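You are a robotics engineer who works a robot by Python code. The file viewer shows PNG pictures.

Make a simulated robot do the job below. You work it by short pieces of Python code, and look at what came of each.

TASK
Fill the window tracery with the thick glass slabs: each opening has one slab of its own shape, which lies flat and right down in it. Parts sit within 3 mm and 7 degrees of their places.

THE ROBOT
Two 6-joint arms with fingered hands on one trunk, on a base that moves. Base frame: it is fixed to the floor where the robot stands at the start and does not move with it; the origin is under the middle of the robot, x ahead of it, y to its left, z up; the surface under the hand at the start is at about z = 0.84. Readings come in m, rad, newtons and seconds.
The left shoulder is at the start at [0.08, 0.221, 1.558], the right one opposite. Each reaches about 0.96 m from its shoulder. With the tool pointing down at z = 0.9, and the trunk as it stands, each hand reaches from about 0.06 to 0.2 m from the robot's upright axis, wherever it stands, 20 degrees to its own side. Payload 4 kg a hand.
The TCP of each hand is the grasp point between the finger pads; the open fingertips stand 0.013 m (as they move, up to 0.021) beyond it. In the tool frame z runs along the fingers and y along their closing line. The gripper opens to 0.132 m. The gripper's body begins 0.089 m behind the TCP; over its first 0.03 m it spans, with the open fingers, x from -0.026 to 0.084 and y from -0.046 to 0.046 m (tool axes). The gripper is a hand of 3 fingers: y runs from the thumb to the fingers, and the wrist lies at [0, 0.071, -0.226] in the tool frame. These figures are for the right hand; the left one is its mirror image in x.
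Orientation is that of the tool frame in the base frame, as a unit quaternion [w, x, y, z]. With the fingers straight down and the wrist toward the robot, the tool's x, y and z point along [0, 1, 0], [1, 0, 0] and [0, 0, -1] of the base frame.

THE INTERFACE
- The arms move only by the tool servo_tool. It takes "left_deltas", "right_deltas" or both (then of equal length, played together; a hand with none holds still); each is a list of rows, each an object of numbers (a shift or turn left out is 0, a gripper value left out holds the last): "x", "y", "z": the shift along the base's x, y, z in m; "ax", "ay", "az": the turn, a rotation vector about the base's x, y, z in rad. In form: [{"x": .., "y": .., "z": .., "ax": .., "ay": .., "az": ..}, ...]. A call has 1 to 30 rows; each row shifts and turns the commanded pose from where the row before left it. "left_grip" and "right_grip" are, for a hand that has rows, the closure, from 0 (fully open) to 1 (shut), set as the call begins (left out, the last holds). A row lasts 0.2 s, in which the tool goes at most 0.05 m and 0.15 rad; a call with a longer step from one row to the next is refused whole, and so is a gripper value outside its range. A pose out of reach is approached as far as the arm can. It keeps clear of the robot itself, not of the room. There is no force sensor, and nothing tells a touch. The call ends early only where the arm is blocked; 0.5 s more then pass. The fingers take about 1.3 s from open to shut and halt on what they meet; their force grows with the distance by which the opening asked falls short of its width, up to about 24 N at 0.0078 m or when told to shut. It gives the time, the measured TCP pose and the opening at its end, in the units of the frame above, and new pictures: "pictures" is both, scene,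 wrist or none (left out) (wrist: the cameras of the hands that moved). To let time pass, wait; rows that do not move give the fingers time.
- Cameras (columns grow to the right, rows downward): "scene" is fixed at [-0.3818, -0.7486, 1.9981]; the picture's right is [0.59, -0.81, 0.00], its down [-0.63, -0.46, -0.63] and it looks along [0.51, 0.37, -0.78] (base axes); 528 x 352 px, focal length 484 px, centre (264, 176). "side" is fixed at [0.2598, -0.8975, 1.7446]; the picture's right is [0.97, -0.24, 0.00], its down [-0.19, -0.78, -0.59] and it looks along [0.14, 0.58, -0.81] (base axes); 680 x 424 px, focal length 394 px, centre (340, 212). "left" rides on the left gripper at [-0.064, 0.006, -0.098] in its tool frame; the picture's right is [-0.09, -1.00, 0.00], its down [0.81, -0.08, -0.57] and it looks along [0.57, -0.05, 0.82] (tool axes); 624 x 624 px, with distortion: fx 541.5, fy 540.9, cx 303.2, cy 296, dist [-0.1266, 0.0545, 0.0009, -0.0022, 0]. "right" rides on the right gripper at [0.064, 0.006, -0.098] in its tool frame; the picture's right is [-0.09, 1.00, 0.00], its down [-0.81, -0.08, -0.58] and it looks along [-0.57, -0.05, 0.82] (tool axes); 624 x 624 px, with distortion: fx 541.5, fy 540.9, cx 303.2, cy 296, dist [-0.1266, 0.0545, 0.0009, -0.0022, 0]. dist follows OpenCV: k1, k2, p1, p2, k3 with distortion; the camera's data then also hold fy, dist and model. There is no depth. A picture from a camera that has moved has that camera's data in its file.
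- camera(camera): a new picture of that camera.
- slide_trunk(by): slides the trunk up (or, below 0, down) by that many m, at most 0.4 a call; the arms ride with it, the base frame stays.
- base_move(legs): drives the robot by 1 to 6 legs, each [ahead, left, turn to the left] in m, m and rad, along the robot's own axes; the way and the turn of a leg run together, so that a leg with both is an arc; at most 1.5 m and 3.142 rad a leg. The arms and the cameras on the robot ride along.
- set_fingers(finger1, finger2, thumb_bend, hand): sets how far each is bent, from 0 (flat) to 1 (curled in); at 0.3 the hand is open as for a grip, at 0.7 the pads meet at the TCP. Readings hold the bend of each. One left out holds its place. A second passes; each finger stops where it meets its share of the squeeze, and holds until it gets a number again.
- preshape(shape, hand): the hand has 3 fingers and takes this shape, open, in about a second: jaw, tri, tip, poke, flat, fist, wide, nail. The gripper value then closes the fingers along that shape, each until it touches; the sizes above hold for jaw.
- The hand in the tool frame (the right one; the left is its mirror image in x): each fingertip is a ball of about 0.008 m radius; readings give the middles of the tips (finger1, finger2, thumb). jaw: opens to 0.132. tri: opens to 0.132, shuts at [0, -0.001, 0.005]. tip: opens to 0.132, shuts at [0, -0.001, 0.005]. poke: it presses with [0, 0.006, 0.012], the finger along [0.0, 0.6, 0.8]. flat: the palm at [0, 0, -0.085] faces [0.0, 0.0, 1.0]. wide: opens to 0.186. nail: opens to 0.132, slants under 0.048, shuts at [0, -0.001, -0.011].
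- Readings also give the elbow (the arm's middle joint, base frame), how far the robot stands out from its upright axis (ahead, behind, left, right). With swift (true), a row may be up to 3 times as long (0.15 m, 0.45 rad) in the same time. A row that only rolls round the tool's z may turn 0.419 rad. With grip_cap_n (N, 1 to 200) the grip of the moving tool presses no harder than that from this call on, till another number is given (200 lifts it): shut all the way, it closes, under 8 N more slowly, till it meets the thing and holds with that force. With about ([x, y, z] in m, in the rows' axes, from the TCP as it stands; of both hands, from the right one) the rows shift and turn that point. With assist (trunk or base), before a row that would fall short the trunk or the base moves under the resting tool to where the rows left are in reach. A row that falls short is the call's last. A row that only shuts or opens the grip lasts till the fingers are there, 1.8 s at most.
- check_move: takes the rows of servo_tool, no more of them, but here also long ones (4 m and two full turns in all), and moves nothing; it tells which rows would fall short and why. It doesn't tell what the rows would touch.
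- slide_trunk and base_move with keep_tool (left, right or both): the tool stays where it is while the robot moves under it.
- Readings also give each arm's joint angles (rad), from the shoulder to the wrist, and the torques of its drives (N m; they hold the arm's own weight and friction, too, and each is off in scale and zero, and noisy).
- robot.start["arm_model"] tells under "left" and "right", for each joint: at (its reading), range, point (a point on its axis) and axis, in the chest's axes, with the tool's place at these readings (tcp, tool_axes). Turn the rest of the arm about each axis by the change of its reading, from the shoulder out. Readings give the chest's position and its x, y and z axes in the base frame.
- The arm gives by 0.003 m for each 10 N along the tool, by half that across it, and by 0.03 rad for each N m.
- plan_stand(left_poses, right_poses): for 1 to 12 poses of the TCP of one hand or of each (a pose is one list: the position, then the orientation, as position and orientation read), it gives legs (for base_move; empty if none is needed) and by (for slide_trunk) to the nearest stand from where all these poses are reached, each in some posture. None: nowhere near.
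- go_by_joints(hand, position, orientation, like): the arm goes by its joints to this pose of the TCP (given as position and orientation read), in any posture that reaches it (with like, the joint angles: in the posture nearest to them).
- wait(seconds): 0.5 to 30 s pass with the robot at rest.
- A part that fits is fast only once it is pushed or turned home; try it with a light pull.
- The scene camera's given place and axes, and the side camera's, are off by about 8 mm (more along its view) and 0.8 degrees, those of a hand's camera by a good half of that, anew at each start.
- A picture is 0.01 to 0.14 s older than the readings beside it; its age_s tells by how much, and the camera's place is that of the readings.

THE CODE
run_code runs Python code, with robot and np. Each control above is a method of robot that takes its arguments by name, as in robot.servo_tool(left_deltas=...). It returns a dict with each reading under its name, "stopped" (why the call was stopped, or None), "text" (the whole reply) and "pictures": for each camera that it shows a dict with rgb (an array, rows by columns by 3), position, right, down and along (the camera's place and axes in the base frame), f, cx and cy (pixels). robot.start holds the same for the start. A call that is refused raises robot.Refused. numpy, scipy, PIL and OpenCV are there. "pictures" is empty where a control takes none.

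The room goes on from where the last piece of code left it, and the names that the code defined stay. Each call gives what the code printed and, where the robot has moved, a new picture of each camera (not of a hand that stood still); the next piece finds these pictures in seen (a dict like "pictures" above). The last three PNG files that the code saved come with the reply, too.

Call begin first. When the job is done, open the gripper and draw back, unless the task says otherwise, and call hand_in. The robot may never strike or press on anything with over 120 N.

Request:
begin()

```text
The code runs in /workdir/runs/start0.
time_s: 0.0
left_position: [0.6011, 0.2208, 0.9428]
left_orientation: [-0.001, 0.708, 0.707, 0.0]
left_width: 0.1316
left_shape: jaw
left_bend: [0.3, 0.3, 0.3]
left_fingertips: [[-0.0123, 0.0739, 0.006], [0.0122, 0.0738, 0.0052], [0.0, -0.0749, 0.0039]]
left_joint angles: [0.0, 0.677, 0.0, 0.649, 0.0, -2.023, 0.0]
left_joint torques: [-1.09, 19.85, -0.91, 4.46, -0.21, -0.43, -0.01]
left_elbow: [0.3456, 0.2208, 1.2909]
right_position: [0.6008, -0.2205, 0.9418]
right_orientation: [-0.001, 0.707, 0.707, 0.0]
right_width: 0.1318
right_shape: jaw
right_bend: [0.3, 0.3, 0.3]
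right_fingertips: [[0.012, 0.0739, 0.0045], [-0.0119, 0.0739, 0.0051], [0.0005, -0.0754, 0.0037]]
right_joint angles: [0.0, 0.677, 0.0, 0.651, 0.0, -2.023, 0.0]
right_joint torques: [0.26, 21.33, -0.9, 7.15, -0.14, -0.51, 0.06]
right_elbow: [0.3447, -0.2226, 1.2888]
trunk travel left (down, up): [-0.811, 0.029]
robot x, y, heading: [-0.0016, 0.0009, 0.001]
stands out: [0.726, 0.29, 0.292, 0.293]
chest position: [0.0059, -0.0003, 1.5585]
chest axes: [[1.0, 0.0, -0.0036], [0.0, 1.0, 0.0], [0.0036, 0.0, 1.0]]
at 0 s; pictures: scene, right, left, side
```

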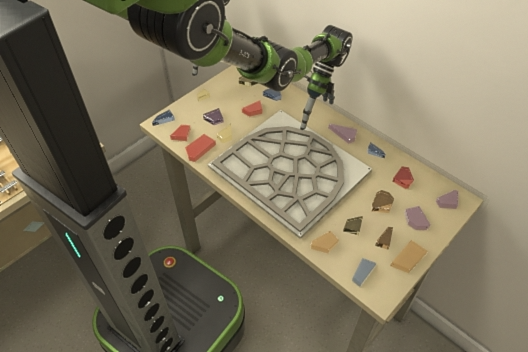

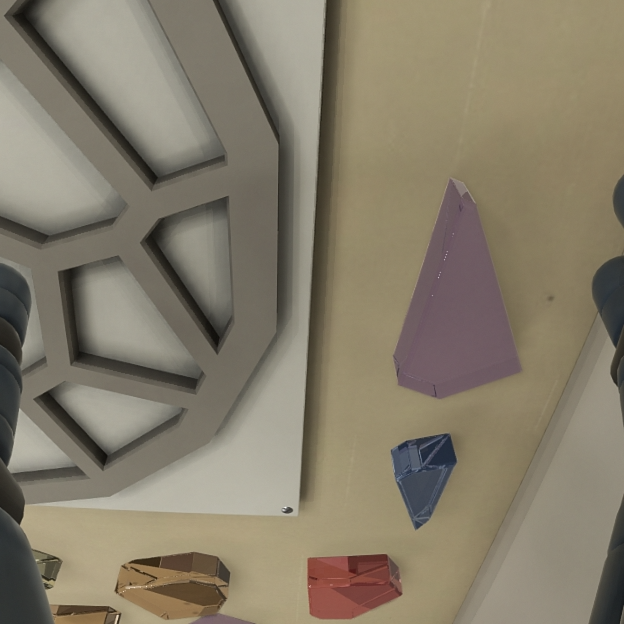

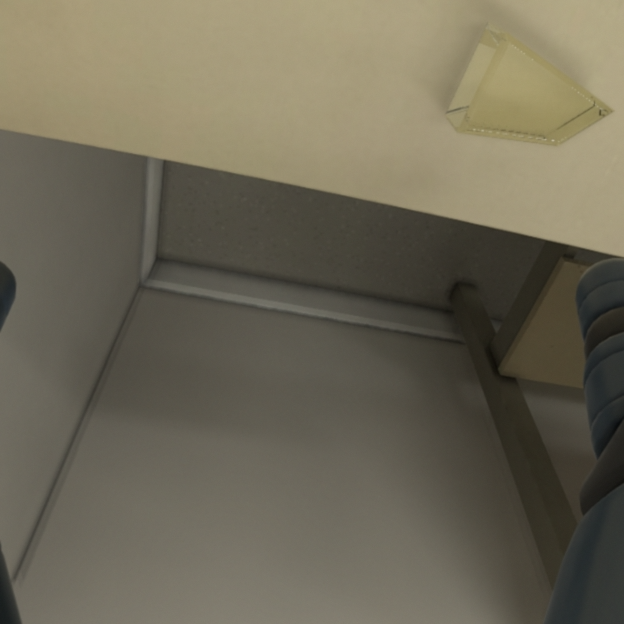

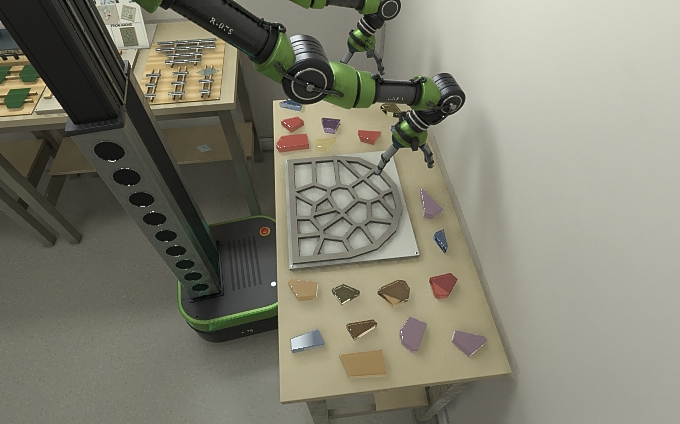

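```python
import numpy as np, cv2, os, time
from PIL import Image
print(os.getcwd())
s=robot.start
for k,v in s.items():
    if k not in('pictures','text'): print(k,v)
for k,p in s['pictures'].items():
    print(k,{a:(b if a!='rgb' else b.shape) for a,b in p.items()})
im=s['pictures']['side']['rgb']
Image.fromarray(im[80:410,250:530]).resize((1120,1320),Image.BICUBIC).save('side0.png')
im=s['pictures']['scene']['rgb']
Image.fromarray(im[50:330,130:490]).resize((1440,1120),Image.BICUBIC).save('scene0.png')
print(dir(robot))
```

```text
/workdir/runs/start0
stopped None
time_s 0.0
left_position [0.6011, 0.2208, 0.9428]
left_orientation [-0.001, 0.708, 0.707, 0.0]
left_width 0.1316
left_shape jaw
left_bend [0.3, 0.3, 0.3]
left_fingertips [[-0.0123, 0.0739, 0.006], [0.0122, 0.0738, 0.0052], [0.0, -0.0749, 0.0039]]
left_joint angles [0.0, 0.677, 0.0, 0.649, 0.0, -2.023, 0.0]
left_joint torques [-1.09, 19.85, -0.91, 4.46, -0.21, -0.43, -0.01]
left_elbow [0.3456, 0.2208, 1.2909]
right_position [0.6008, -0.2205, 0.9418]
right_orientation [-0.001, 0.707, 0.707, 0.0]
right_width 0.1318
right_shape jaw
right_bend [0.3, 0.3, 0.3]
right_fingertips [[0.012, 0.0739, 0.0045], [-0.0119, 0.0739, 0.0051], [0.0005, -0.0754, 0.0037]]
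right_joint angles [0.0, 0.677, 0.0, 0.651, 0.0, -2.023, 0.0]
right_joint torques [0.26, 21.33, -0.9, 7.15, -0.14, -0.51, 0.06]
right_elbow [0.3447, -0.2226, 1.2888]
trunk travel left (down, up) [-0.811, 0.029]
robot x, y, heading [-0.0016, 0.0009, 0.001]
stands out [0.726, 0.29, 0.292, 0.293]
chest position [0.0059, -0.0003, 1.5585]
chest axes [[1.0, 0.0, -0.0036], [0.0, 1.0, 0.0], [0.0036, 0.0, 1.0]]
arm_model {'left': {'at': [0.00017, 0.67649, 0.0, 0.64996, 0.00017, -2.02231, 0.00017], 'range': [[-1.8675, 1.8675], [-1.15192, 2.16421], [0.0, 0.0], [0.03491, 2.56563], [-2.86234, 2.86234], [-2.00713, 2.00713], [-3.00197, 3.00197]], 'point': [[0.074, 0.2209, 0.104], [0.0744, 0.2208, 0.0004], [0.1452, 0.2209, -0.0871], [0.3397, 0.2209, -0.2673], [0.437, 0.2209, -0.3302], [0.6629, 0.2209, -0.3856], [0.6182, 0.2209, -0.4395]], 'axis': [[-0.0036, 0.0, 1.0], [0.0001, -1.0, 0.0], [0.0, 0.0, 0.0], [0.0001, -1.0, 0.0], [-0.9712, -0.0001, 0.2383], [0.0001, -1.0, 0.0002], [0.6382, 0.0003, 0.7699]], 'slides': [False, False, False, False, False, False, False], 'tcp': [0.5935, 0.2209, -0.6117], 'tool_axes': [[-0.0002, 1.0, -0.0001], [1.0, 0.0002, 0.006], [0.006, -0.0001, -1.0]]}, 'right': {'at': [0.0, 0.67649, 0.0, 0.65136, 0.0, -2.02353, 0.0], 'range': [[-1.8675, 1.8675], [-1.15192, 2.16421], [0.0, 0.0], [0.03491, 2.56563], [-2.86234, 2.86234], [-2.00713, 2.00713], [-3.00197, 3.00197]], 'point': [[0.074, -0.2208, 0.104], [0.0744, -0.2208, 0.0004], [0.1452, -0.2208, -0.0871], [0.3397, -0.2208, -0.2673], [0.437, -0.2208, -0.3301], [0.663, -0.2208, -0.3853], [0.6183, -0.2208, -0.4392]], 'axis': [[0.0036, 0.0, -1.0], [0.0, -1.0, 0.0], [0.0, 0.0, 0.0], [0.0, -1.0, 0.0], [0.9715, 0.0, -0.2371], [0.0, -1.0, 0.0001], [-0.6382, -0.0001, -0.7699]], 'slides': [False, False, False, False, False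, False, False], 'tcp': [0.5936, -0.2208, -0.6113], 'tool_axes': [[0.0, 1.0, -0.0001], [1.0, 0.0, 0.006], [0.006, -0.0001, -1.0]]}}
scene {'position': array([-0.3818, -0.7486,  1.9981]), 'right': array([ 0.587 , -0.8096,  0.    ]), 'down': array([-0.63  , -0.4567, -0.6281]), 'along': array([ 0.5085,  0.3687, -0.7781]), 'f': 483.6, 'cx': 264.0, 'cy': 176.0, 'age_s': 0.081, 'rgb': (352, 528, 3)}
right {'position': array([ 0.607 , -0.1557,  1.0402]), 'right': array([ 0.9956, -0.0934, -0.002 ]), 'down': array([-0.0752, -0.8146,  0.5751]), 'along': array([-0.0553, -0.5725, -0.8181]), 'f': 541.5, 'cx': 303.2, 'cy': 296.0, 'fy': 540.9, 'dist': array([-0.1266,  0.0545,  0.0009, -0.0022,  0.    ]), 'model': 'radial', 'age_s': 0.044, 'rgb': (624, 624, 3)}
left {'position': array([0.6064, 0.1572, 1.0418]), 'right': array([-9.956e-01, -9.440e-02,  2.000e-04]), 'down': array([-0.0772,  0.8144,  0.5752]), 'along': array([-0.0546,  0.5726, -0.818 ]), 'f': 541.5, 'cx': 303.2, 'cy': 296.0, 'fy': 540.9, 'dist': array([-0.1266,  0.0545,  0.0009, -0.0022,  0.    ]), 'model': 'radial', 'age_s': 0.033, 'rgb': (624, 624, 3)}
side {'position': array([ 0.2598, -0.8975,  1.7446]), 'right': array([ 0.9714, -0.2376,  0.    ]), 'down': array([-0.1914, -0.7823, -0.5927]), 'along': array([ 0.1408,  0.5757, -0.8054]), 'f': 394.5, 'cx': 340.0, 'cy': 212.0, 'age_s': 0.05, 'rgb': (424, 680, 3)}
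['Refused', '__class__', '__delattr__', '__dict__', '__dir__', '__doc__', '__eq__', '__firstlineno__', '__format__', '__ge__', '__getattr__', '__getattribute__', '__getstate__', '__gt__', '__hash__', '__init__', '__init_subclass__', '__le__', '__lt__', '__module__', '__ne__', '__new__', '__reduce__', '__reduce_ex__', '__repr__', '__setattr__', '__sizeof__', '__static_attributes__', '__str__', '__subclasshook__', '__weakref__', '_answer', '_n', 'start']
at 0 s; pictures: side0.png, scene0.png
```

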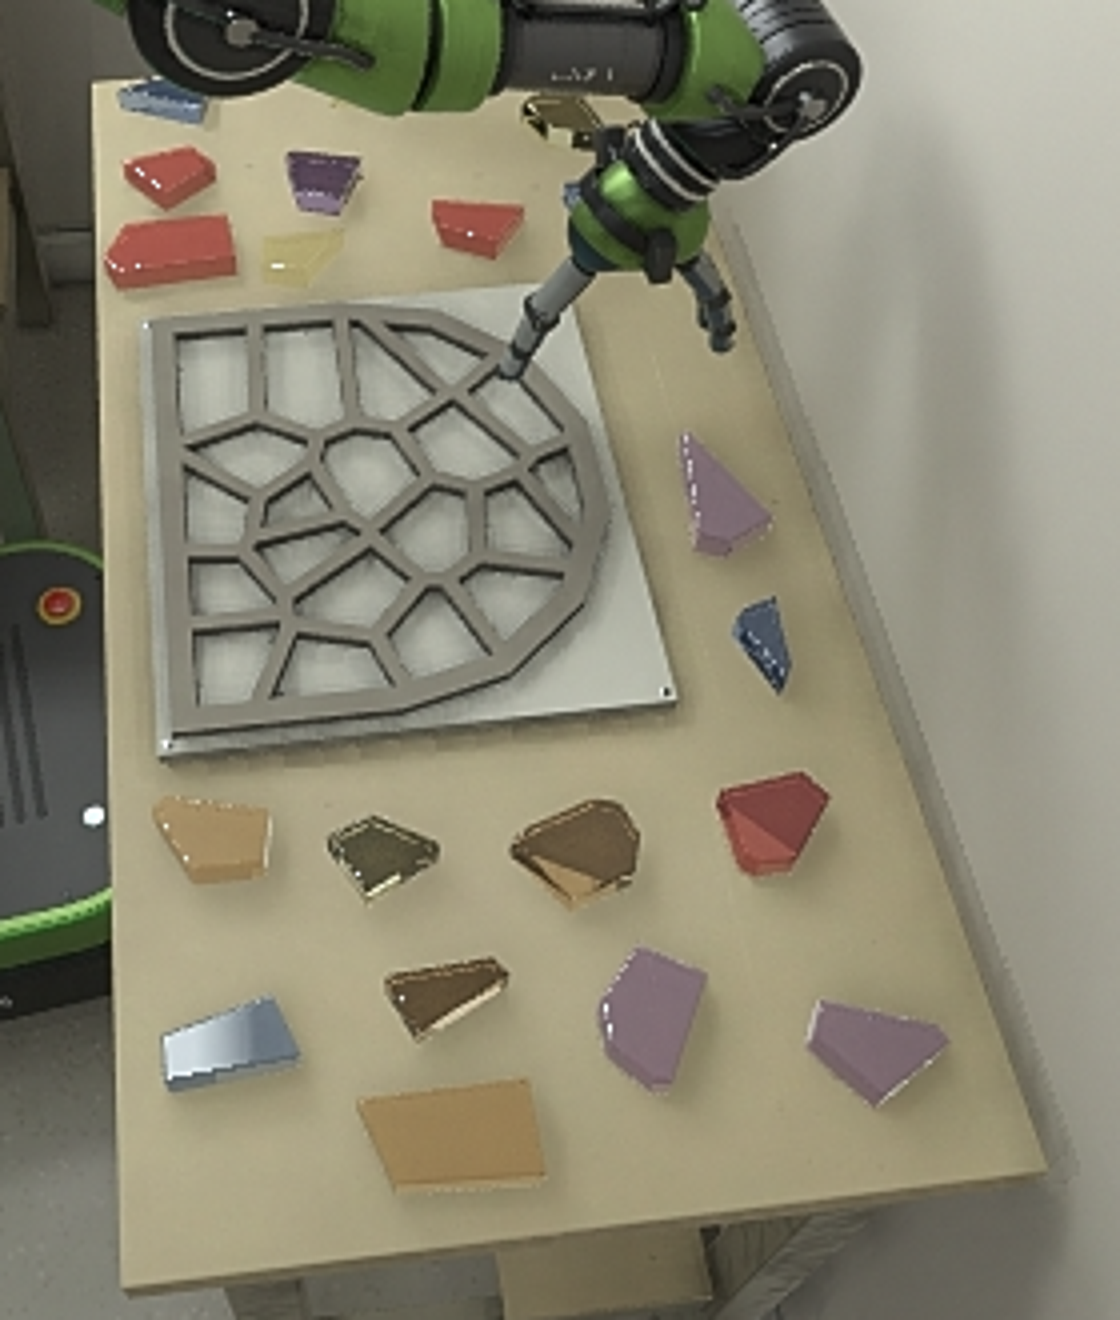

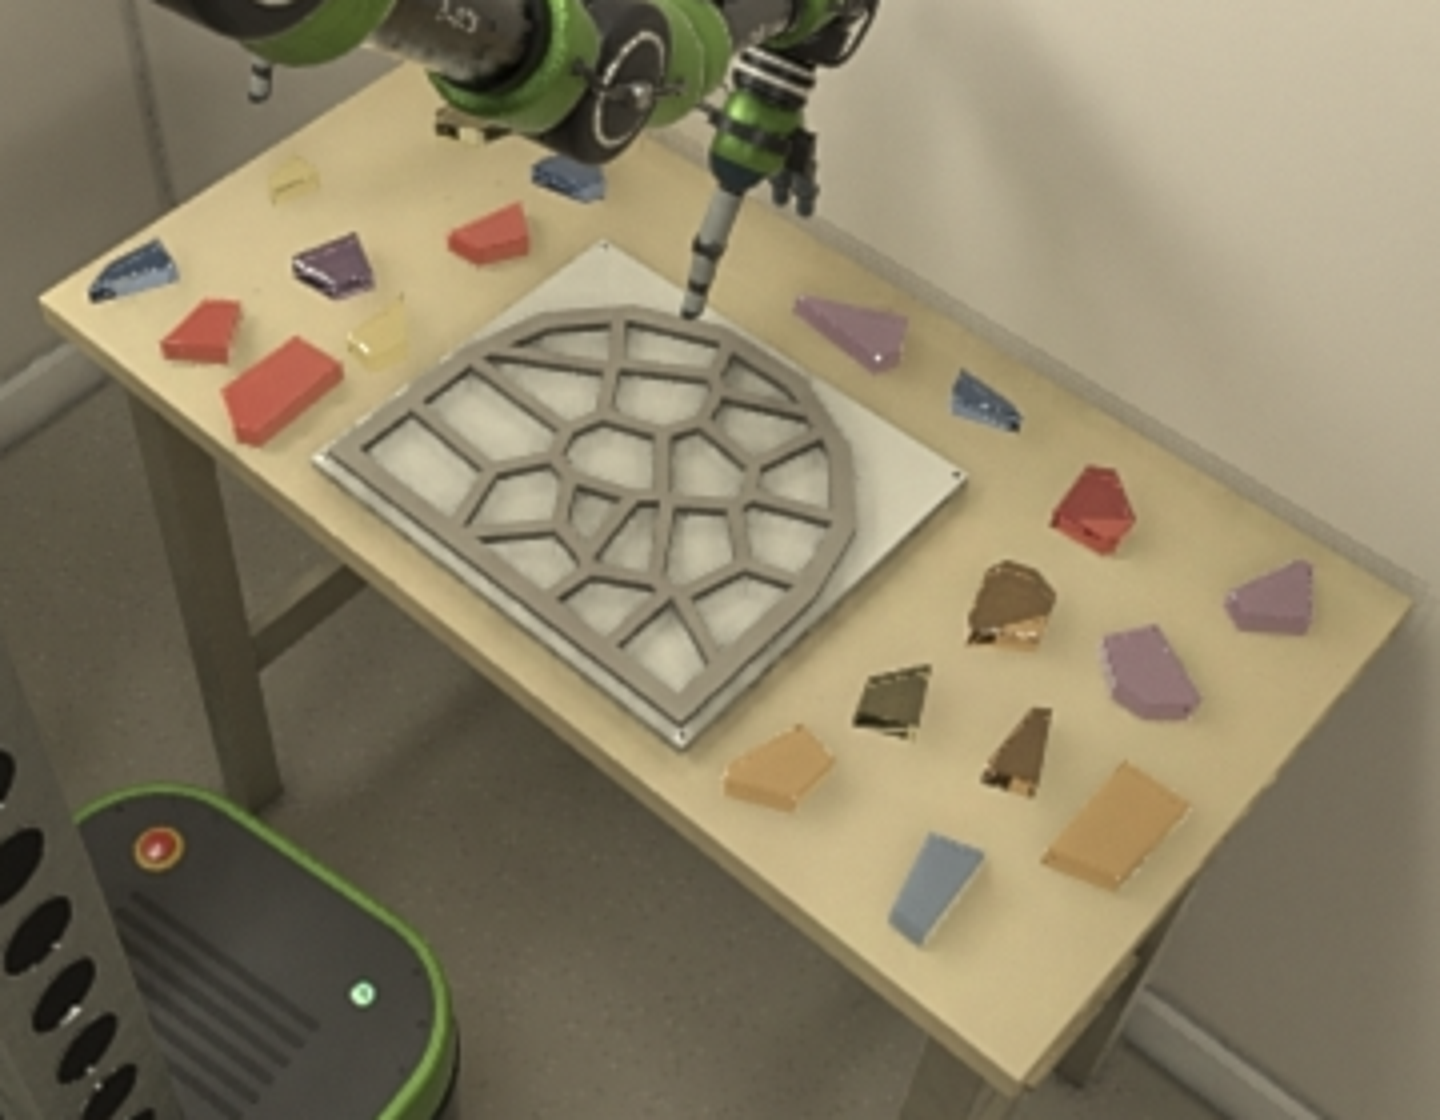

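```python
lib = r'''
import numpy as np, cv2, pickle
from PIL import Image, ImageDraw
from scipy.spatial.transform import Rotation as Rot
def q2R(q): return Rot.from_quat([q[1],q[2],q[3],q[0]]).as_matrix()
def R2q(R):
    q=Rot.from_matrix(R).as_quat(); return [float(q[3]),float(q[0]),float(q[1]),float(q[2])]
def camR(p):
    R=np.stack([p['right'],p['down'],p['along']],1).astype(float)
    U,S,Vt=np.linalg.svd(R); return U@Vt
def proj(p,P):
    P=np.asarray(P,float); sh=P.shape[:-1]
    c=(P.reshape(-1,3)-p['position'])@camR(p)
    z=np.where(c[:,2]>1e-3,c[:,2],np.nan)
    x=c[:,0]/z; y=c[:,1]/z
    if 'dist' in p:
        k1,k2,p1,p2,k3=p['dist']; r2=x*x+y*y; r2=np.where(r2<1.2,r2,np.nan)
        rad=1+k1*r2+k2*r2*r2+k3*r2**3
        x,y=x*rad+2*p1*x*y+p2*(r2+2*x*x), y*rad+p1*(r2+2*y*y)+2*p2*x*y
    return np.stack([p['f']*x+p['cx'],p.get('fy',p['f'])*y+p['cy']],-1).reshape(sh+(2,))
def rays(p,uv):
    uv=np.asarray(uv,float).reshape(-1,2)
    xd=(uv[:,0]-p['cx'])/p['f']; yd=(uv[:,1]-p['cy'])/p.get('fy',p['f'])
    x,y=xd.copy(),yd.copy()
    if 'dist' in p:
        k1,k2,p1,p2,k3=p['dist']
        for i in range(15):
            r2=x*x+y*y; rad=1+k1*r2+k2*r2*r2+k3*r2**3
            x,y=(xd-(2*p1*x*y+p2*(r2+2*x*x)))/rad,(yd-(p1*(r2+2*y*y)+2*p2*x*y))/rad
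    d=np.stack([x,y,np.ones_like(x)],1)@camR(p).T
    return d/np.linalg.norm(d,axis=1,keepdims=True)
def unproj(p,uv,z):
    d=rays(p,uv); t=(z-p['position'][2])/d[:,2]
    return p['position']+d*t[:,None]
def ortho(p,xr,yr,z,res,interp=cv2.INTER_CUBIC):
    # top view: picture up = +x, picture left = +y
    xs=xr[1]-(np.arange(int(round((xr[1]-xr[0])/res)))+.5)*res
    ys=yr[1]-(np.arange(int(round((yr[1]-yr[0])/res)))+.5)*res
    X,Y=np.meshgrid(xs,ys,indexing='ij')
    uv=proj(p,np.stack([X,Y,np.full_like(X,z)],-1))
    uv=np.nan_to_num(uv,nan=-100).astype(np.float32)
    return cv2.remap(p['rgb'],uv[...,0],uv[...,1],interp)
def grid(im,xr,yr,res,step=0.05,col=(0,255,255)):
    I=Image.fromarray(im); d=ImageDraw.Draw(I)
    for x in np.arange(np.ceil(xr[0]/step)*step,xr[1],step):
        r=(xr[1]-x)/res; d.text((2,r-5),'%.2f'%x,fill=col)
        for y in np.arange(np.ceil(yr[0]/step)*step,yr[1],step):
            c=(yr[1]-y)/res; d.line([(c-3,r),(c+3,r)],fill=col); d.line([(c,r-3),(c,r+3)],fill=col)
    for y in np.arange(np.ceil(yr[0]/step)*step,yr[1],step):
        d.text(((yr[1]-y)/res-12,2),'%.2f'%y,fill=col)
    return np.array(I)
def save(im,name): Image.fromarray(np.ascontiguousarray(im)).save(name)
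'''
open('lib.py','w').write(lib); exec(lib)
S0=robot.start['pictures']
xr=(0.15,0.85); yr=(-0.8,0.4)
for k in('side','scene'):
    save(grid(ortho(S0[k],xr,yr,0.84,0.0008),xr,yr,0.0008),'o_'+k+'.png')
```

```text
at 0 s; pictures: o_side.png, o_scene.png
```

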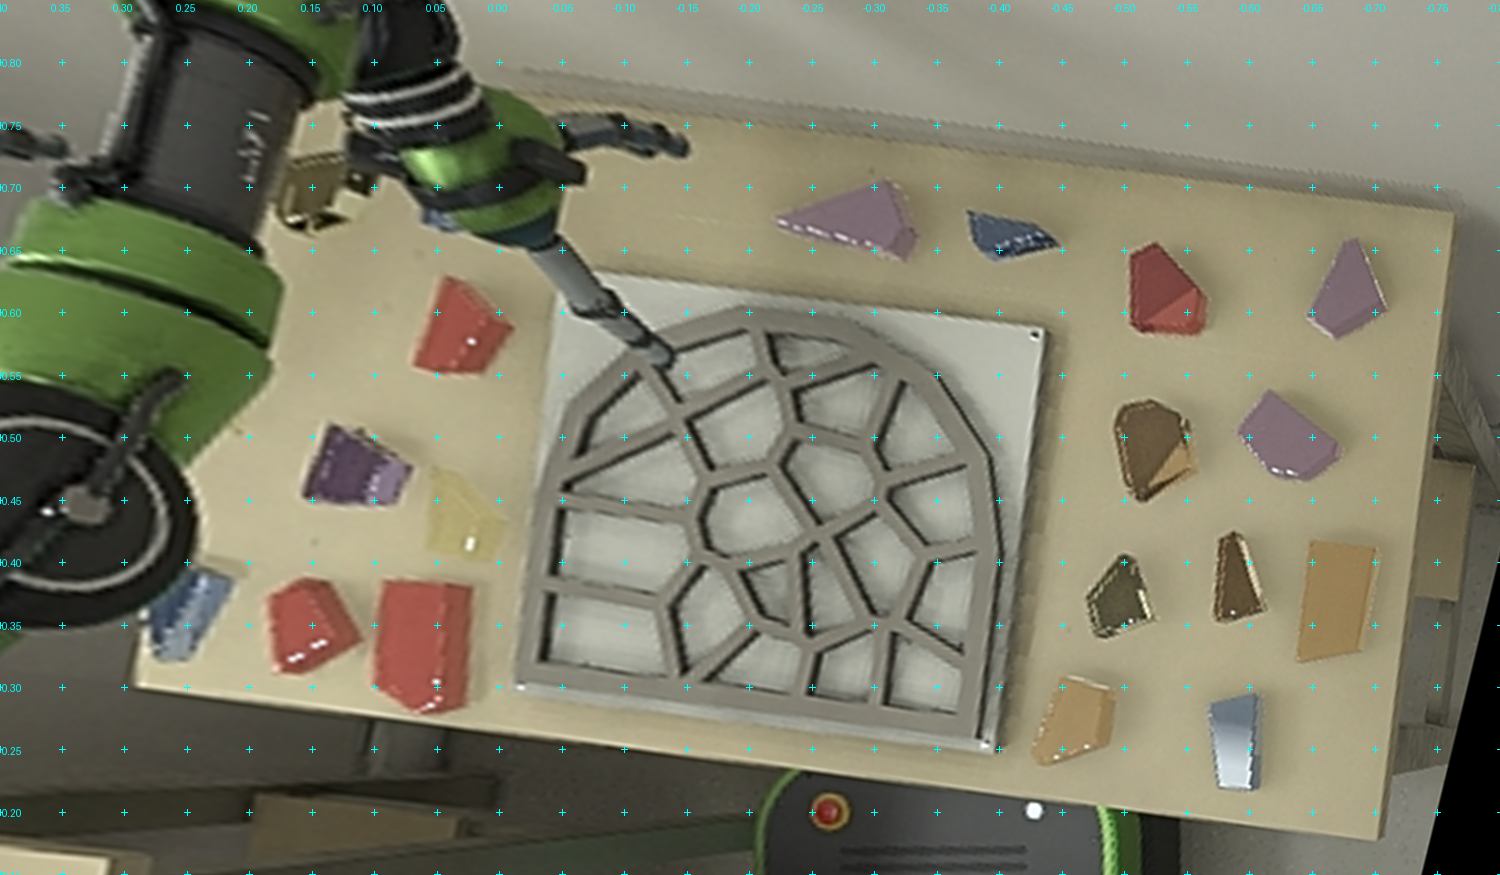

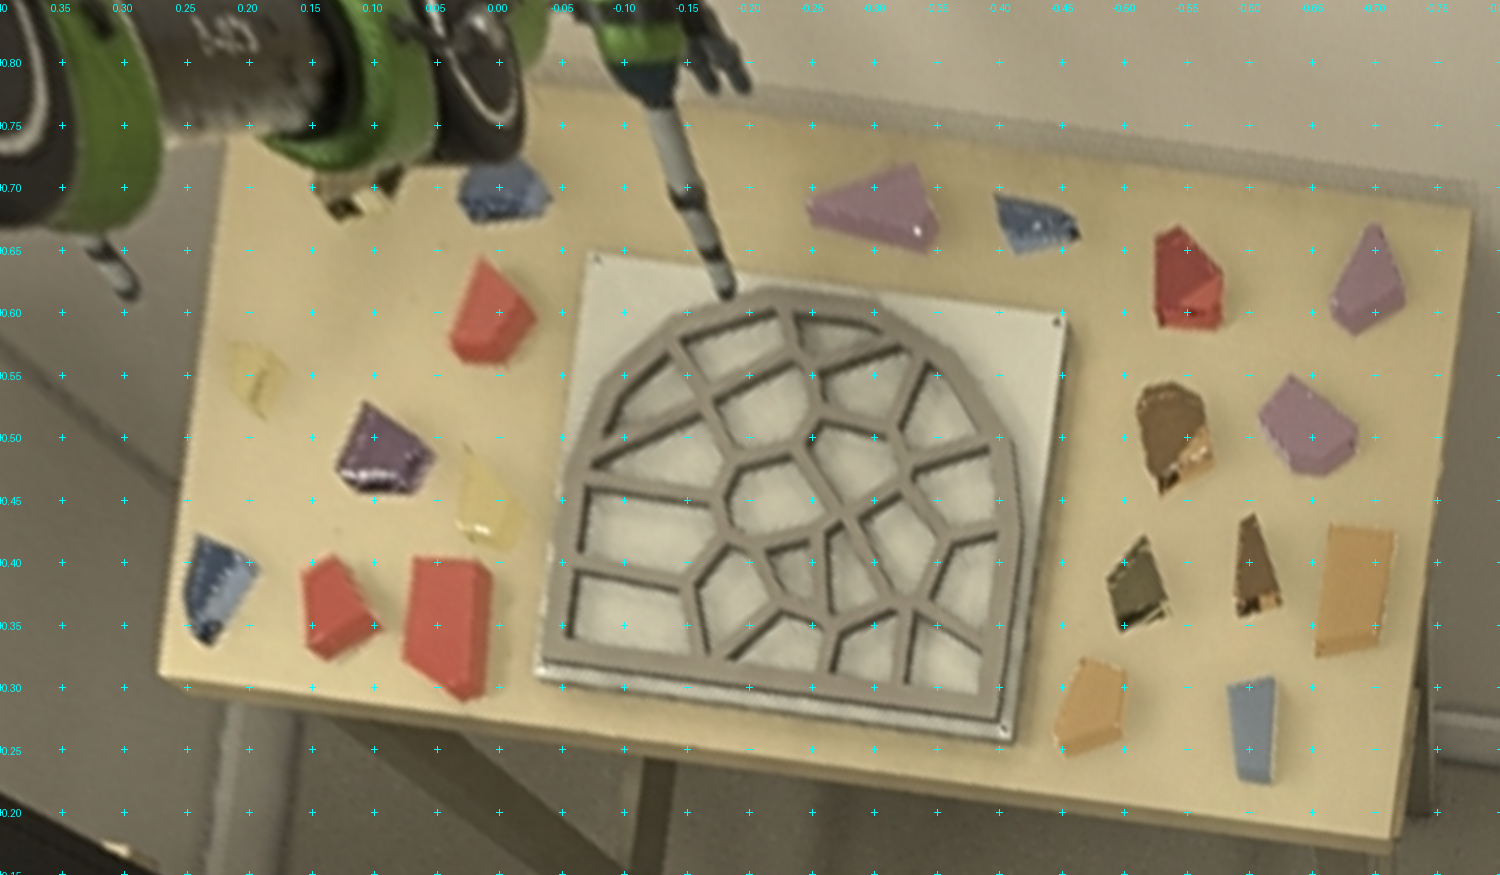

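```python
lib2 = r'''
from scipy.optimize import least_squares
AM=robot.start['arm_model']
def rodr(a,t):
    K=np.array([[0,-a[2],a[1]],[a[2],0,-a[0]],[-a[1],a[0],0]])
    return np.eye(3)+np.sin(t)*K+(1-np.cos(t))*K@K
ACT=[0,1,3,4,5,6]
MD={}
for h in('left','right'):
    m=AM[h]; ax=np.array(m['axis'],float); n=np.linalg.norm(ax,axis=1); ax[n>0]/=n[n>0][:,None]
    U,S,Vt=np.linalg.svd(np.array(m['tool_axes']).T)
    MD[h]=dict(at=np.array(m['at']),pt=np.array(m['point']),ax=ax,tcp=np.array(m['tcp']),R=U@Vt,rng=np.array(m['range']))
CH0=np.array(robot.start['chest position']); CHR=np.array(robot.start['chest axes']).T
def fk(h,q,dz=0.0,full=False):
    m=MD[h]; R=CHR.copy(); t=CH0+np.array([0,0,dz]); pts=[]; axs=[]
    for i in range(7):
        pts.append(R@m['pt'][i]+t); axs.append(R@m['ax'][i])
        if i==2: continue
        Ri=rodr(m['ax'][i],q[i]-m['at'][i]); ti=m['pt'][i]-Ri@m['pt'][i]
        t=R@ti+t; R=R@Ri
    p=R@m['tcp']+t; Rt=R@m['R']
    return (p,Rt,np.array(pts),np.array(axs)) if full else (p,Rt)
def ik(h,p,R,q0,dz=0.0,it=40):
    q=np.array(q0,float)
    for k in range(it):
        pc,Rc,pts,axs=fk(h,q,dz,True)
        e=np.r_[p-pc,0.3*Rot.from_matrix(R@Rc.T).as_rotvec()]
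        if np.linalg.norm(e)<1e-5: return q,True
        J=np.array([np.r_[np.cross(axs[i],pc-pts[i]),0.3*axs[i]] for i in ACT]).T
        dq=np.linalg.solve(J.T@J+1e-5*np.eye(6),J.T@e); mx=np.abs(dq).max()
        if mx>0.4: dq*=0.4/mx
        q[ACT]+=dq
    return q,False
def margin(h,q):
    r=MD[h]['rng']; return min(min(q[i]-r[i,0],r[i,1]-q[i]) for i in ACT)
def Rdown(yaw):
    # yaw = heading of the tool's y (thumb -> fingers) in the base frame
    c,s=np.cos(yaw),np.sin(yaw)
    return np.array([[-s,c,0],[c,s,0],[0,0,-1.0]])
def wrap(a): return (a+np.pi)%(2*np.pi)-np.pi
def ik_all(h,p,R,dz=0.0):
    out=[]
    for q5 in(0,1.5,-1.5,3):
      for q6 in(-1.2,1.2):
        for q7 in (0,3):
            q,ok=ik(h,p,R,[0,0.5,0,1.2,q5,q6,q7],dz)
            if ok:
                q=wrap(q)
                if q[3]>0 and abs(q[0])<1.9 and not any(np.abs(wrap(q-o)).max()<0.02 for o in out): out.append(q)
    return out
'''
open('lib2.py','w').write(lib2); exec(lib2)
np.set_printoptions(precision=4,suppress=True,linewidth=160)
print(fk('right',robot.start['right_joint angles']))
print(Rdown(0))
for dz in (0,-0.15):
  for P in ([0.44,-0.23,0.87],):
    print(dz,P)
    for yd in range(-180,180,30):
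        sol=ik_all('right',np.array(P),Rdown(np.radians(yd)),dz)
        print(yd,[(np.round(q[ACT],2).tolist(),round(margin('right',q),2)) for q in sol])
```

```text
(array([ 0.5976, -0.2211,  0.9452]), array([[-0.    ,  1.    ,  0.0031],
       [ 1.    ,  0.    , -0.0001],
       [-0.0001,  0.0031, -1.    ]]))
[[-0.  1.  0.]
 [ 1.  0.  0.]
 [ 0.  0. -1.]]
0 [0.44, -0.23, 0.87]
-180 [([0.03, -0.22, 1.64, 0.03, -0.72, 3.1], np.float64(-0.09)), ([0.03, -0.22, 1.64, -3.11, 0.72, -0.05], np.float64(-0.25))]
-150 [([0.15, -0.18, 1.61, 0.53, -0.92, 2.25], np.float64(0.75)), ([0.15, -0.18, 1.61, -2.61, 0.91, -0.89], np.float64(0.25))]
-120 [([0.21, -0.1, 1.53, 0.7, -1.26, 1.72], np.float64(0.74)), ([0.21, -0.1, 1.53, -2.44, 1.26, -1.42], np.float64(0.42))]
-90 [([0.22, -0.01, 1.43, 0.68, -1.6, 1.31], np.float64(0.41)), ([0.22, -0.01, 1.43, -2.46, 1.6, -1.83], np.float64(0.4))]
-60 [([0.18, 0.09, 1.32, 0.54, -1.86, 0.91], np.float64(0.15)), ([0.18, 0.09, 1.32, -2.6, 1.86, -2.23], np.float64(0.15))]
-30 [([0.1, 0.15, 1.24, 0.3, -2.03, 0.46], np.float64(-0.02)), ([0.1, 0.15, 1.24, -2.85, 2.03, -2.68], np.float64(-0.02))]
0 [([0.02, 0.17, 1.22, -0.02, -2.08, -0.02], np.float64(-0.08)), ([0.02, 0.17, 1.22, 3.13, 2.08, 3.12], np.float64(-0.26))]
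30 [([-0.06, 0.15, 1.25, -0.32, -2.02, -0.51], np.float64(-0.01)), ([-0.06, 0.15, 1.25, 2.82, 2.02, 2.63], np.float64(-0.01))]
60 [([-0.13, 0.08, 1.33, -0.56, -1.84, -0.95], np.float64(0.17)), ([-0.13, 0.08, 1.33, 2.58, 1.84, 2.19], np.float64(0.17))]
90 [([-0.17, -0.02, 1.44, -0.69, -1.57, -1.35], np.float64(0.44)), ([-0.17, -0.02, 1.44, 2.46, 1.57, 1.8], np.float64(0.41))]
120 [([-0.16, -0.11, 1.54, -0.69, -1.23, -1.76], np.float64(0.78)), ([-0.16, -0.11, 1.54, 2.45, 1.23, 1.38], np.float64(0.41))]
150 [([-0.09, -0.19, 1.61, -0.5, -0.89, -2.32], np.float64(0.68)), ([-0.09, -0.19, 1.61, 2.64, 0.89, 0.82], np.float64(0.22))]
-0.15 [0.44, -0.23, 0.87]
-180 [([0.03, -0.23, 2.09, 0.02, -1.16, 3.11], np.float64(-0.11)), ([0.03, -0.23, 2.09, -3.12, 1.16, -0.03], np.float64(-0.26))]
-150 [([0.15, -0.2, 2.06, 0.43, -1.31, 2.48], np.float64(0.5)), ([0.15, -0.2, 2.06, -2.71, 1.31, -0.66], np.float64(0.15))]
-120 [([0.21, -0.12, 1.99, 0.66, -1.61, 2.0], np.float64(0.4)), ([0.21, -0.12, 1.99, -2.48, 1.61, -1.15], np.float64(0.38))]
-90 [([0.22, -0.02, 1.89, 0.74, -1.93, 1.6], np.float64(0.07)), ([0.22, -0.02, 1.89, -2.41, 1.93, -1.54], np.float64(0.07))]
-60 [([0.18, 0.06, 1.79, 0.67, -2.23, 1.19], np.float64(-0.22)), ([0.18, 0.06, 1.79, -2.47, 2.23, -1.95], np.float64(-0.22))]
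-30 [([0.1, 0.12, 1.72, 0.42, -2.45, 0.66], np.float64(-0.44)), ([0.1, 0.12, 1.72, -2.72, 2.45, -2.48], np.float64(-0.44))]
0 [([0.02, 0.14, 1.69, -0.02, -2.53, -0.04], np.float64(-0.53)), ([0.02, 0.14, 1.69, 3.12, 2.53, 3.11], np.float64(-0.53))]
30 [([-0.06, 0.12, 1.72, -0.45, -2.43, -0.72], np.float64(-0.43)), ([-0.06, 0.12, 1.72, 2.69, 2.43, 2.42], np.float64(-0.43))]
60 [([-0.13, 0.06, 1.8, -0.68, -2.2, -1.23], np.float64(-0.19)), ([-0.13, 0.06, 1.8, 2.46, 2.2, 1.91], np.float64(-0.19))]
90 [([-0.17, -0.03, 1.9, -0.73, -1.9, -1.64], np.float64(0.1)), ([-0.17, -0.03, 1.9, 2.41, 1.9, 1.5], np.float64(0.1))]
120 [([-0.16, -0.13, 1.99, -0.64, -1.58, -2.04], np.float64(0.43)), ([-0.16, -0.13, 1.99, 2.5, 1.58, 1.11], np.float64(0.37))]
150 [([-0.09, -0.2, 2.07, -0.4, -1.28, -2.53], np.float64(0.47)), ([-0.09, -0.2, 2.07, 2.75, 1.28, 0.61], np.float64(0.12))]
at 0 s; pictures: none, as the robot has not moved
```

```python
lib3 = r'''
ST={'r':robot.start}
LOG=[]
def upd(r):
    ST['r']=r
    if r.get('stopped'): print('STOPPED:',r['stopped'])
    return r
def pose(h='right',r=None):
    r=r or ST['r']; return np.array(r[h+'_position']),q2R(r[h+'_orientation'])
def joints(h='right'): return np.array(ST['r'][h+'_joint angles'])
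def yaw_of(R): return np.arctan2(R[1,1],R[0,1])
def trunk_dz(): return ST['r']['chest position'][2]-CH0[2]
def walld(P):
    P=np.asarray(P); return (0.775+0.127*P[...,1]-P[...,0])/1.008
def hand_spheres(h,p,R,ow=0.075):
    sx=1 if h=='right' else -1
    L=[([0.064*sx,0.006,-0.105],0.03),([0,0,-0.115],0.048),([0,0.02,-0.165],0.048),([0,0.071,-0.226],0.062),([0,ow,0],0.012),([0.012,ow,0],0.01),([-0.012,ow,0],0.01),([0,-ow,0],0.01)]
    return np.array([p+R@np.array(c) for c,r in L]),np.array([r for c,r in L])
def clear(h,p,R,q=None,ow=0.075):
    C,r=hand_spheres(h,p,R,ow); w=(walld(C)-r).min()
    if q is not None:
        pts=fk(h,q,trunk_dz(),True)[2]; w=min(w,(walld(pts[3:6])-0.07).min())
    return w,(C[:,2]-r).min()
def path_to(p0,R0,p1,R1,ds=0.04,da=0.13,rv=None):
    if rv is None: rv=Rot.from_matrix(R1@R0.T).as_rotvec()
    n=max(1,int(np.ceil(np.linalg.norm(p1-p0)/ds)),int(np.ceil(np.linalg.norm(rv)/da)))
    return [np.r_[(p1-p0)/n,rv/n] for i in range(n)]
def rows_of(D): return [dict(zip(('x','y','z','ax','ay','az'),map(float,d))) for d in D]
def sim_path(h,D,p=None,R=None,q=None,ow=0.075):
    if p is None: p,R=pose(h)
    if q is None: q=joints(h)
    mm=9;w=9;zz=9;jump=0
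    for d in D:
        p=p+d[:3]; R=Rot.from_rotvec(d[3:]).as_matrix()@R
        q2,ok=ik(h,p,R,q,trunk_dz()); jump=max(jump,np.abs(q2-q).max()); q=q2
        mm=min(mm,margin(h,q) if ok else -9); a,b=clear(h,p,R,q,ow); w=min(w,a); zz=min(zz,b)
    return dict(margin=round(mm,3),wall=round(w,3),zmin=round(zz,3),jump=round(jump,2),q=q)
def send(h,D,**kw):
    for i in range(0,len(D),30):
        r=upd(robot.servo_tool(**{h+'_deltas':rows_of(D[i:i+30])},**kw))
        if r.get('stopped'): break
    return r
def move(p1,R1=None,h='right',ds=0.04,da=0.13,rv=None,minmargin=0.0,ow=0.075,minwall=0.008,**kw):
    p0,R0=pose(h); p1=np.array(p1,float)
    if R1 is None: R1=R0
    D=path_to(p0,R0,p1,R1,ds,da,rv); s=sim_path(h,D,ow=ow)
    if s['margin']<minmargin or s['wall']<minwall or s['jump']>0.7: raise Exception('bad path %s'%s)
    r=send(h,D,**kw); p,R=pose(h)
    if np.linalg.norm(p-p1)>0.01 or r.get('stopped'): raise Exception('not reached %s %s'%(p-p1,r['text']))
    return r
VIEWS=[]
def snap(h='right',tag=''):
    r=upd(robot.camera(camera=h)); pic=dict(r['pictures'][h]); p,R=pose(h,r)
    pic.update(tp=p,tR=R,hand=h,tag=tag,q=np.array(r[h+'_joint angles']),tips=np.array(r[h+'_fingertips']),chest=np.array(r['chest position']),base=np.array(r['robot x, y, heading']),id=len(VIEWS))
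    VIEWS.append(pic); return pic
'''
open('lib3.py','w').write(lib3); exec(lib3)
r=robot.camera(camera='right'); print(r['text']); print(r.keys())
for h,P in (('right',[0.52,-0.22,0.97]),('left',[0.52,0.22,0.97])):
    p0,R0=pose(h); D=path_to(p0,R0,np.array(P),Rdown(np.radians(-60 if h=='right' else 60)))
    print(sim_path(h,D)); print(robot.check_move(**{h+'_deltas':rows_of(D)})['text'])
```

```text
taken
dict_keys(['stopped', 'text', 'taken', 'pictures'])
{'margin': np.float64(-0.116), 'wall': np.float64(0.013), 'zmin': np.float64(0.933), 'jump': np.float64(0.13), 'q': array([ 0.126 ,  0.2652,  0.    ,  1.3839,  0.6095, -2.0348,  1.0923])}
right hand would fall short: row 1, 2, 3, 4, 5, 6, 7, 8, 9 (row 1: joint 5 at its end (1 is at the shoulder); short by 0.009 m and 0.105 rad; no clear posture reaches the last pose from here; it does with the base -0.071 m ahead and 0.071 to the left; it does with the tool turned by [0.122, -0.227, 0.0] rad about the base axes; with assist the robot looks for a place from which the rows are in reach)
right fingertips at the last pose, as now bent (base frame): [[0.565, -0.278, 0.967], [0.544, -0.29, 0.967], [0.48, -0.155, 0.968]]
{'margin': np.float64(-0.118), 'wall': np.float64(0.07), 'zmin': np.float64(0.934), 'jump': np.float64(0.13), 'q': array([ 0.1271,  0.2654,  0.    ,  1.3834,  0.609 , -2.0352,  1.0915])}
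left hand would fall short: row 1, 2, 3, 4, 5, 6, 7, 8, 9 (row 1: joint 5 at its end (1 is at the shoulder); short by 0.009 m and 0.087 rad; no clear posture reaches the last pose from here; it does with the base 0.071 m ahead and 0.071 to the left; it does with the tool turned by [0.227, -0.122, 0.0] rad about the base axes; with assist the robot looks for a place from which the rows are in reach)
left fingertips at the last pose, as now bent (base frame): [[0.565, 0.278, 0.966], [0.544, 0.29, 0.966], [0.48, 0.155, 0.966]]
at 0 s; pictures: scene, side
```

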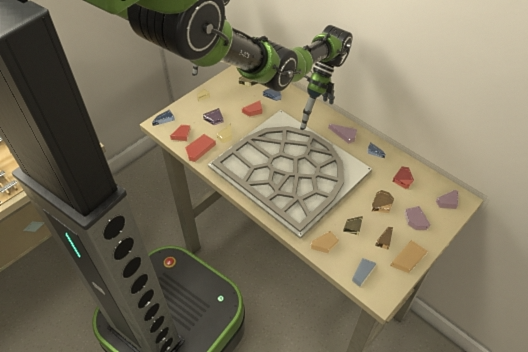

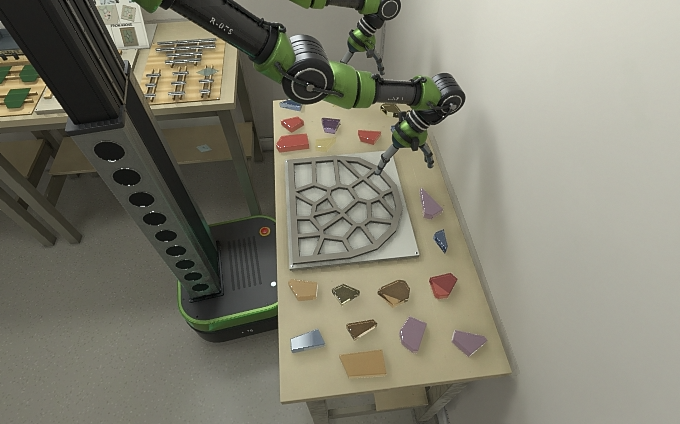

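```python
lib3b=r'''
TC={}
for h in('left','right'):
    pic=robot.start['pictures'][h]; p,R=pose(h,robot.start)
    TC[h]=(R.T@(pic['position']-p),R.T@camR(pic))
def addview(pic,h,tag=''):
    pic=dict(pic); r=ST['r']; p,R=pose(h)
    pic.update(tp=p,tR=R,hand=h,tag=tag,q=np.array(r[h+'_joint angles']),tips=np.array(r[h+'_fingertips']),chest=np.array(r['chest position']),base=np.array(r['robot x, y, heading']),id=len(VIEWS))
    VIEWS.append(pic); return pic
def snap(h='right',tag=''):
    r=upd(robot.wait(seconds=0.5))
    return addview(robot.camera(camera=h)['pictures'][h],h,tag)
def Ry(a): return Rot.from_rotvec([0,a,0]).as_matrix()
def Rx(a): return Rot.from_rotvec([a,0,0]).as_matrix()
def Rz(a): return Rot.from_rotvec([0,0,a]).as_matrix()
'''
open('lib3b.py','w').write(lib3b); exec(lib3b)
print(TC)
for h,sg in(('right',-1),('left',1)):
    p0,R0=pose(h)
    D=path_to(p0,R0,np.array([0.58,0.22*sg,0.98]),Ry(-0.5)@Rdown(0))
    D+=path_to(np.array([0.58,0.22*sg,0.98]),Ry(-0.5)@Rdown(0),np.array([0.45,0.22*sg if h=='right' else 0.45,1.02]),Ry(-0.6)@Rdown(sg*np.pi/2))
    s=sim_path(h,D); print(s); t=robot.check_move(**{h+'_deltas':rows_of(D)})['text']; print(t)
    if 'fall short' not in t or 'none' in t:
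        r=send(h,D); print(pose(h))
```

```text
{'left': (array([-0.0635,  0.0052, -0.0991]), array([[-0.0959,  0.8151,  0.5714],
       [-0.9954, -0.0791, -0.0542],
       [ 0.001 , -0.5739,  0.8189]])), 'right': (array([ 0.0649,  0.0061, -0.0983]), array([[-0.0934, -0.8138, -0.5736],
       [ 0.9956, -0.076 , -0.0542],
       [ 0.0005, -0.5762,  0.8173]]))}
{'margin': np.float64(-0.047), 'wall': np.float64(0.038), 'zmin': np.float64(0.932), 'jump': np.float64(0.3), 'q': array([ 0.28  , -0.3468,  0.    ,  2.0662,  0.8404, -1.4285,  1.0694])}
right hand would fall short: row 1, 2, 3, 4, 5, 6, 7, 8, 9, 10, 11, 12, 13, 14, 15, 16, 17 (row 1: joint 5 at its end (1 is at the shoulder); short by 0.012 m and 0.122 rad; another posture of the arm reaches the last pose; with assist the robot looks for a place from which the rows are in reach)
right fingertips at the last pose, as now bent (base frame): [[0.46, -0.294, 1.025], [0.441, -0.294, 1.012], [0.45, -0.145, 1.019]]
{'margin': np.float64(-0.049), 'wall': np.float64(0.094), 'zmin': np.float64(0.933), 'jump': np.float64(0.31), 'q': array([ 0.8917,  0.0116,  0.    ,  1.7338,  0.9038, -1.9122,  0.7024])}
left hand would fall short: row 1, 2, 3, 4, 5, 6, 7, 8, 9, 10, 11, 12, 13, 14, 15, 16, 17 (row 1: joint 5 at its end (1 is at the shoulder); short by 0.011 m and 0.122 rad; another posture of the arm reaches the last pose; with assist the robot looks for a place from which the rows are in reach)
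left fingertips at the last pose, as now bent (base frame): [[0.46, 0.524, 1.024], [0.44, 0.524, 1.01], [0.45, 0.375, 1.018]]
at 0 s; pictures: scene, side
```

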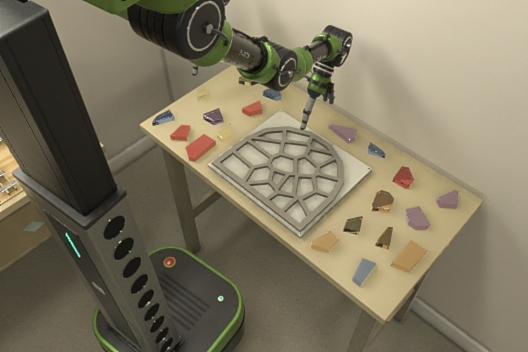

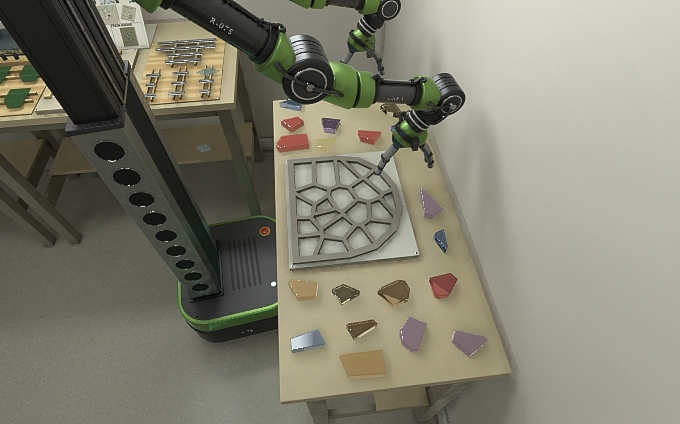

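```python
h='right'; p0,R0=pose(h)
for d in ([0,0,0,0,-0.1,0],[0,0,0,0,0.1,0],[0.01,0,0,0,-0.1,0],[0.02,0,0,0,-0.1,0],[0,0,-0.01,0,0,0],[0,0,0.01,0,0,0],[-0.01,0,0,0,0,0],[0,0,0,0,0,-0.1],[0,0,-0.005,0,-0.1,0]):
    d=np.array(d,float); print(d,sim_path(h,[d])['q'],robot.check_move(right_deltas=rows_of([d]))['text'][:150])
```

```text
[ 0.   0.   0.   0.  -0.1  0. ] [-0.0005  0.5799  0.      0.8294  0.0016 -2.0088  0.0001] right hand would fall short: row 1 (row 1: joint 5 at its end (1 is at the shoulder); short by 0.001 m and 0.087 rad; no clear posture reaches the las
[0.  0.  0.  0.  0.1 0. ] [-0.0004  1.0716  0.     -0.1636  0.0014 -1.7039 -0.0005] every row is in reach
right fingertips at the last pose, as now bent (base frame): [[0.672, -0.209, 0.932], [0.672, -0.233, 0.932], [0.523, -0.221, 0.
[ 0.01  0.    0.    0.   -0.1   0.  ] [-0.0004  0.6265  0.      0.7483  0.0015 -1.9743  0.    ] every row is in reach
right fingertips at the last pose, as now bent (base frame): [[0.683, -0.209, 0.946], [0.683, -0.233, 0.946], [0.534, -0.221, 0.
[ 0.02  0.    0.    0.   -0.1   0.  ] [-0.0004  0.68    0.      0.6525  0.0015 -1.932  -0.0001] every row is in reach
right fingertips at the last pose, as now bent (base frame): [[0.693, -0.209, 0.946], [0.693, -0.233, 0.946], [0.544, -0.221, 0.
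[ 0.    0.   -0.01  0.    0.    0.  ] [-0.0004  0.7486  0.      0.4739  0.0015 -1.922  -0.0001] every row is in reach
right fingertips at the last pose, as now bent (base frame): [[0.672, -0.209, 0.929], [0.672, -0.233, 0.929], [0.523, -0.221, 0.
[0.   0.   0.01 0.   0.   0.  ] [-0.0004  0.6883  0.      0.6499  0.0016 -2.0376  0.0001] right hand would fall short: row 1 (row 1: joint 5 at its end (1 is at the shoulder); short by 0.01 m and 0.0 rad; no clear posture reaches the last p
[-0.01  0.    0.    0.    0.    0.  ] [-0.0004  0.6519  0.      0.6849  0.0016 -2.0363  0.0001] right hand would fall short: row 1 (row 1: joint 5 at its end (1 is at the shoulder); short by 0.009 m and 0.0 rad; no clear posture reaches the last 
[ 0.   0.   0.   0.   0.  -0.1] [ 0.0116  0.7105  0.      0.5779  0.0634 -1.9851  0.0923] every row is in reach
right fingertips at the last pose, as now bent (base frame): [[0.673, -0.216, 0.939], [0.671, -0.24, 0.939], [0.524, -0.213, 0.9
[ 0.     0.    -0.005  0.    -0.1    0.   ] [-0.0005  0.5864  0.      0.8031  0.0016 -1.989   0.    ] every row is in reach
right fingertips at the last pose, as now bent (base frame): [[0.673, -0.209, 0.941], [0.673, -0.233, 0.941], [0.524, -0.221, 0.
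at 0 s; pictures: scene, side
```

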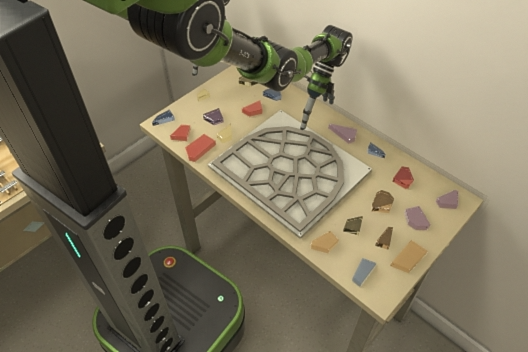

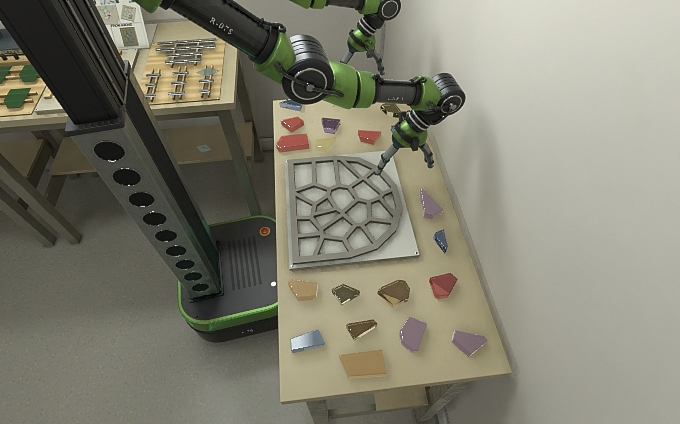

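```python
lib4=r'''
def jrows(h,qs,p1=None,R1=None,ds=0.04,da=0.12,dq=0.15):
    dz=trunk_dz(); Q=[joints(h)]
    for q1 in qs:
        q0=Q[-1]; n=max(2,int(np.abs(q1-q0).max()/0.01))
        Q+=[q0+(q1-q0)*t for t in np.linspace(0,1,n+1)[1:]]
    F=[fk(h,q,dz) for q in Q]; keep=[0]
    for i in range(1,len(Q)):
        j=keep[-1]
        if np.linalg.norm(F[i][0]-F[j][0])>ds or Rot.from_matrix(F[i][1]@F[j][1].T).magnitude()>da or np.abs(Q[i]-Q[j]).max()>dq: keep.append(i-1)
    keep.append(len(Q)-1)
    p0,R0=pose(h); off=p0-F[0][0]; offr=Rot.from_matrix(R0@F[0][1].T).as_rotvec()
    P=[];n=len(keep)-1
    for k,i in enumerate(keep):
        w=1-k/n; P.append((F[i][0]+w*off,Rot.from_rotvec(w*offr).as_matrix()@F[i][1]))
    return [np.r_[P[k+1][0]-P[k][0],Rot.from_matrix(P[k+1][1]@P[k][1].T).as_rotvec()] for k in range(n)]
def ik_near(h,p,R,q0=None):
    q0=joints(h) if q0 is None else q0
    sols=[]
    for s in ([0,0.2,0,1.4,0.6,-1.4,1.5],[0,0.2,0,1.4,-0.6,-1.4,-1.5],q0):
        q,ok=ik(h,np.array(p,float),R,s,trunk_dz(),60)
        if ok:
            q=wrap(q)
            if margin(h,q)>0.02 and q[5]<0: sols.append(q)
    if not sols: return None
    return min(sols,key=lambda q:np.abs(q-q0).sum())
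def checked(h,D,zmin=0.88,ow=0.075,wall=0.015):
    s=sim_path(h,D,ow=ow)
    if s['wall']<wall or s['zmin']<zmin or s['margin']<-0.02: raise Exception('bad path %s'%s)
    if len(D)<=30:
        t=robot.check_move(**{h+'_deltas':rows_of(D)})['text']
        if 'every row is in reach' not in t: raise Exception(t)
    return s
def jmove(p,R,h='right',via=[],zmin=0.88,ow=0.075,**kw):
    q=ik_near(h,p,R)
    if q is None: raise Exception('no ik')
    D=jrows(h,list(via)+[q]); checked(h,D,zmin,ow); r=send(h,D,**kw)
    pp,RR=pose(h)
    if np.linalg.norm(pp-p)>0.015 or r.get('stopped'): raise Exception('not reached %s %s'%(pp-p,r['text']))
    return r
'''
open('lib4.py','w').write(lib4); exec(lib4)
for h,sg in(('right',-1),('left',1)):
    P=np.array([0.45,-0.22,1.02]) if h=='right' else np.array([0.42,0.50,1.02])
    q=ik_near(h,P,Ry(-0.6)@Rdown(sg*np.pi/2)); print(q)
    D=jrows(h,[q]); print(len(D),sim_path(h,D)); print(robot.check_move(**{h+'_deltas':rows_of(D)})['text'])
```

```text
[ 0.28   -0.3468  0.      2.0662  0.8404 -1.4285  1.0694]
16 {'margin': np.float64(0.053), 'wall': np.float64(0.02), 'zmin': np.float64(0.875), 'jump': np.float64(0.11), 'q': array([ 0.28  , -0.3468,  0.    ,  2.0662,  0.8404, -1.4285,  1.0694])}
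every row is in reach
right fingertips at the last pose, as now bent (base frame): [[0.46, -0.294, 1.025], [0.44, -0.294, 1.011], [0.45, -0.145, 1.019]]
None
Traceback (most recent call last):
  File "code7", line 47, in <module>
    D=jrows(h,[q]); print(len(D),sim_path(h,D)); print(robot.check_move(**{h+'_deltas':rows_of(D)})['text'])
TypeError: unsupported operand type(s) for -: 'NoneType' and 'float'
at 0 s; pictures: scene, side
```

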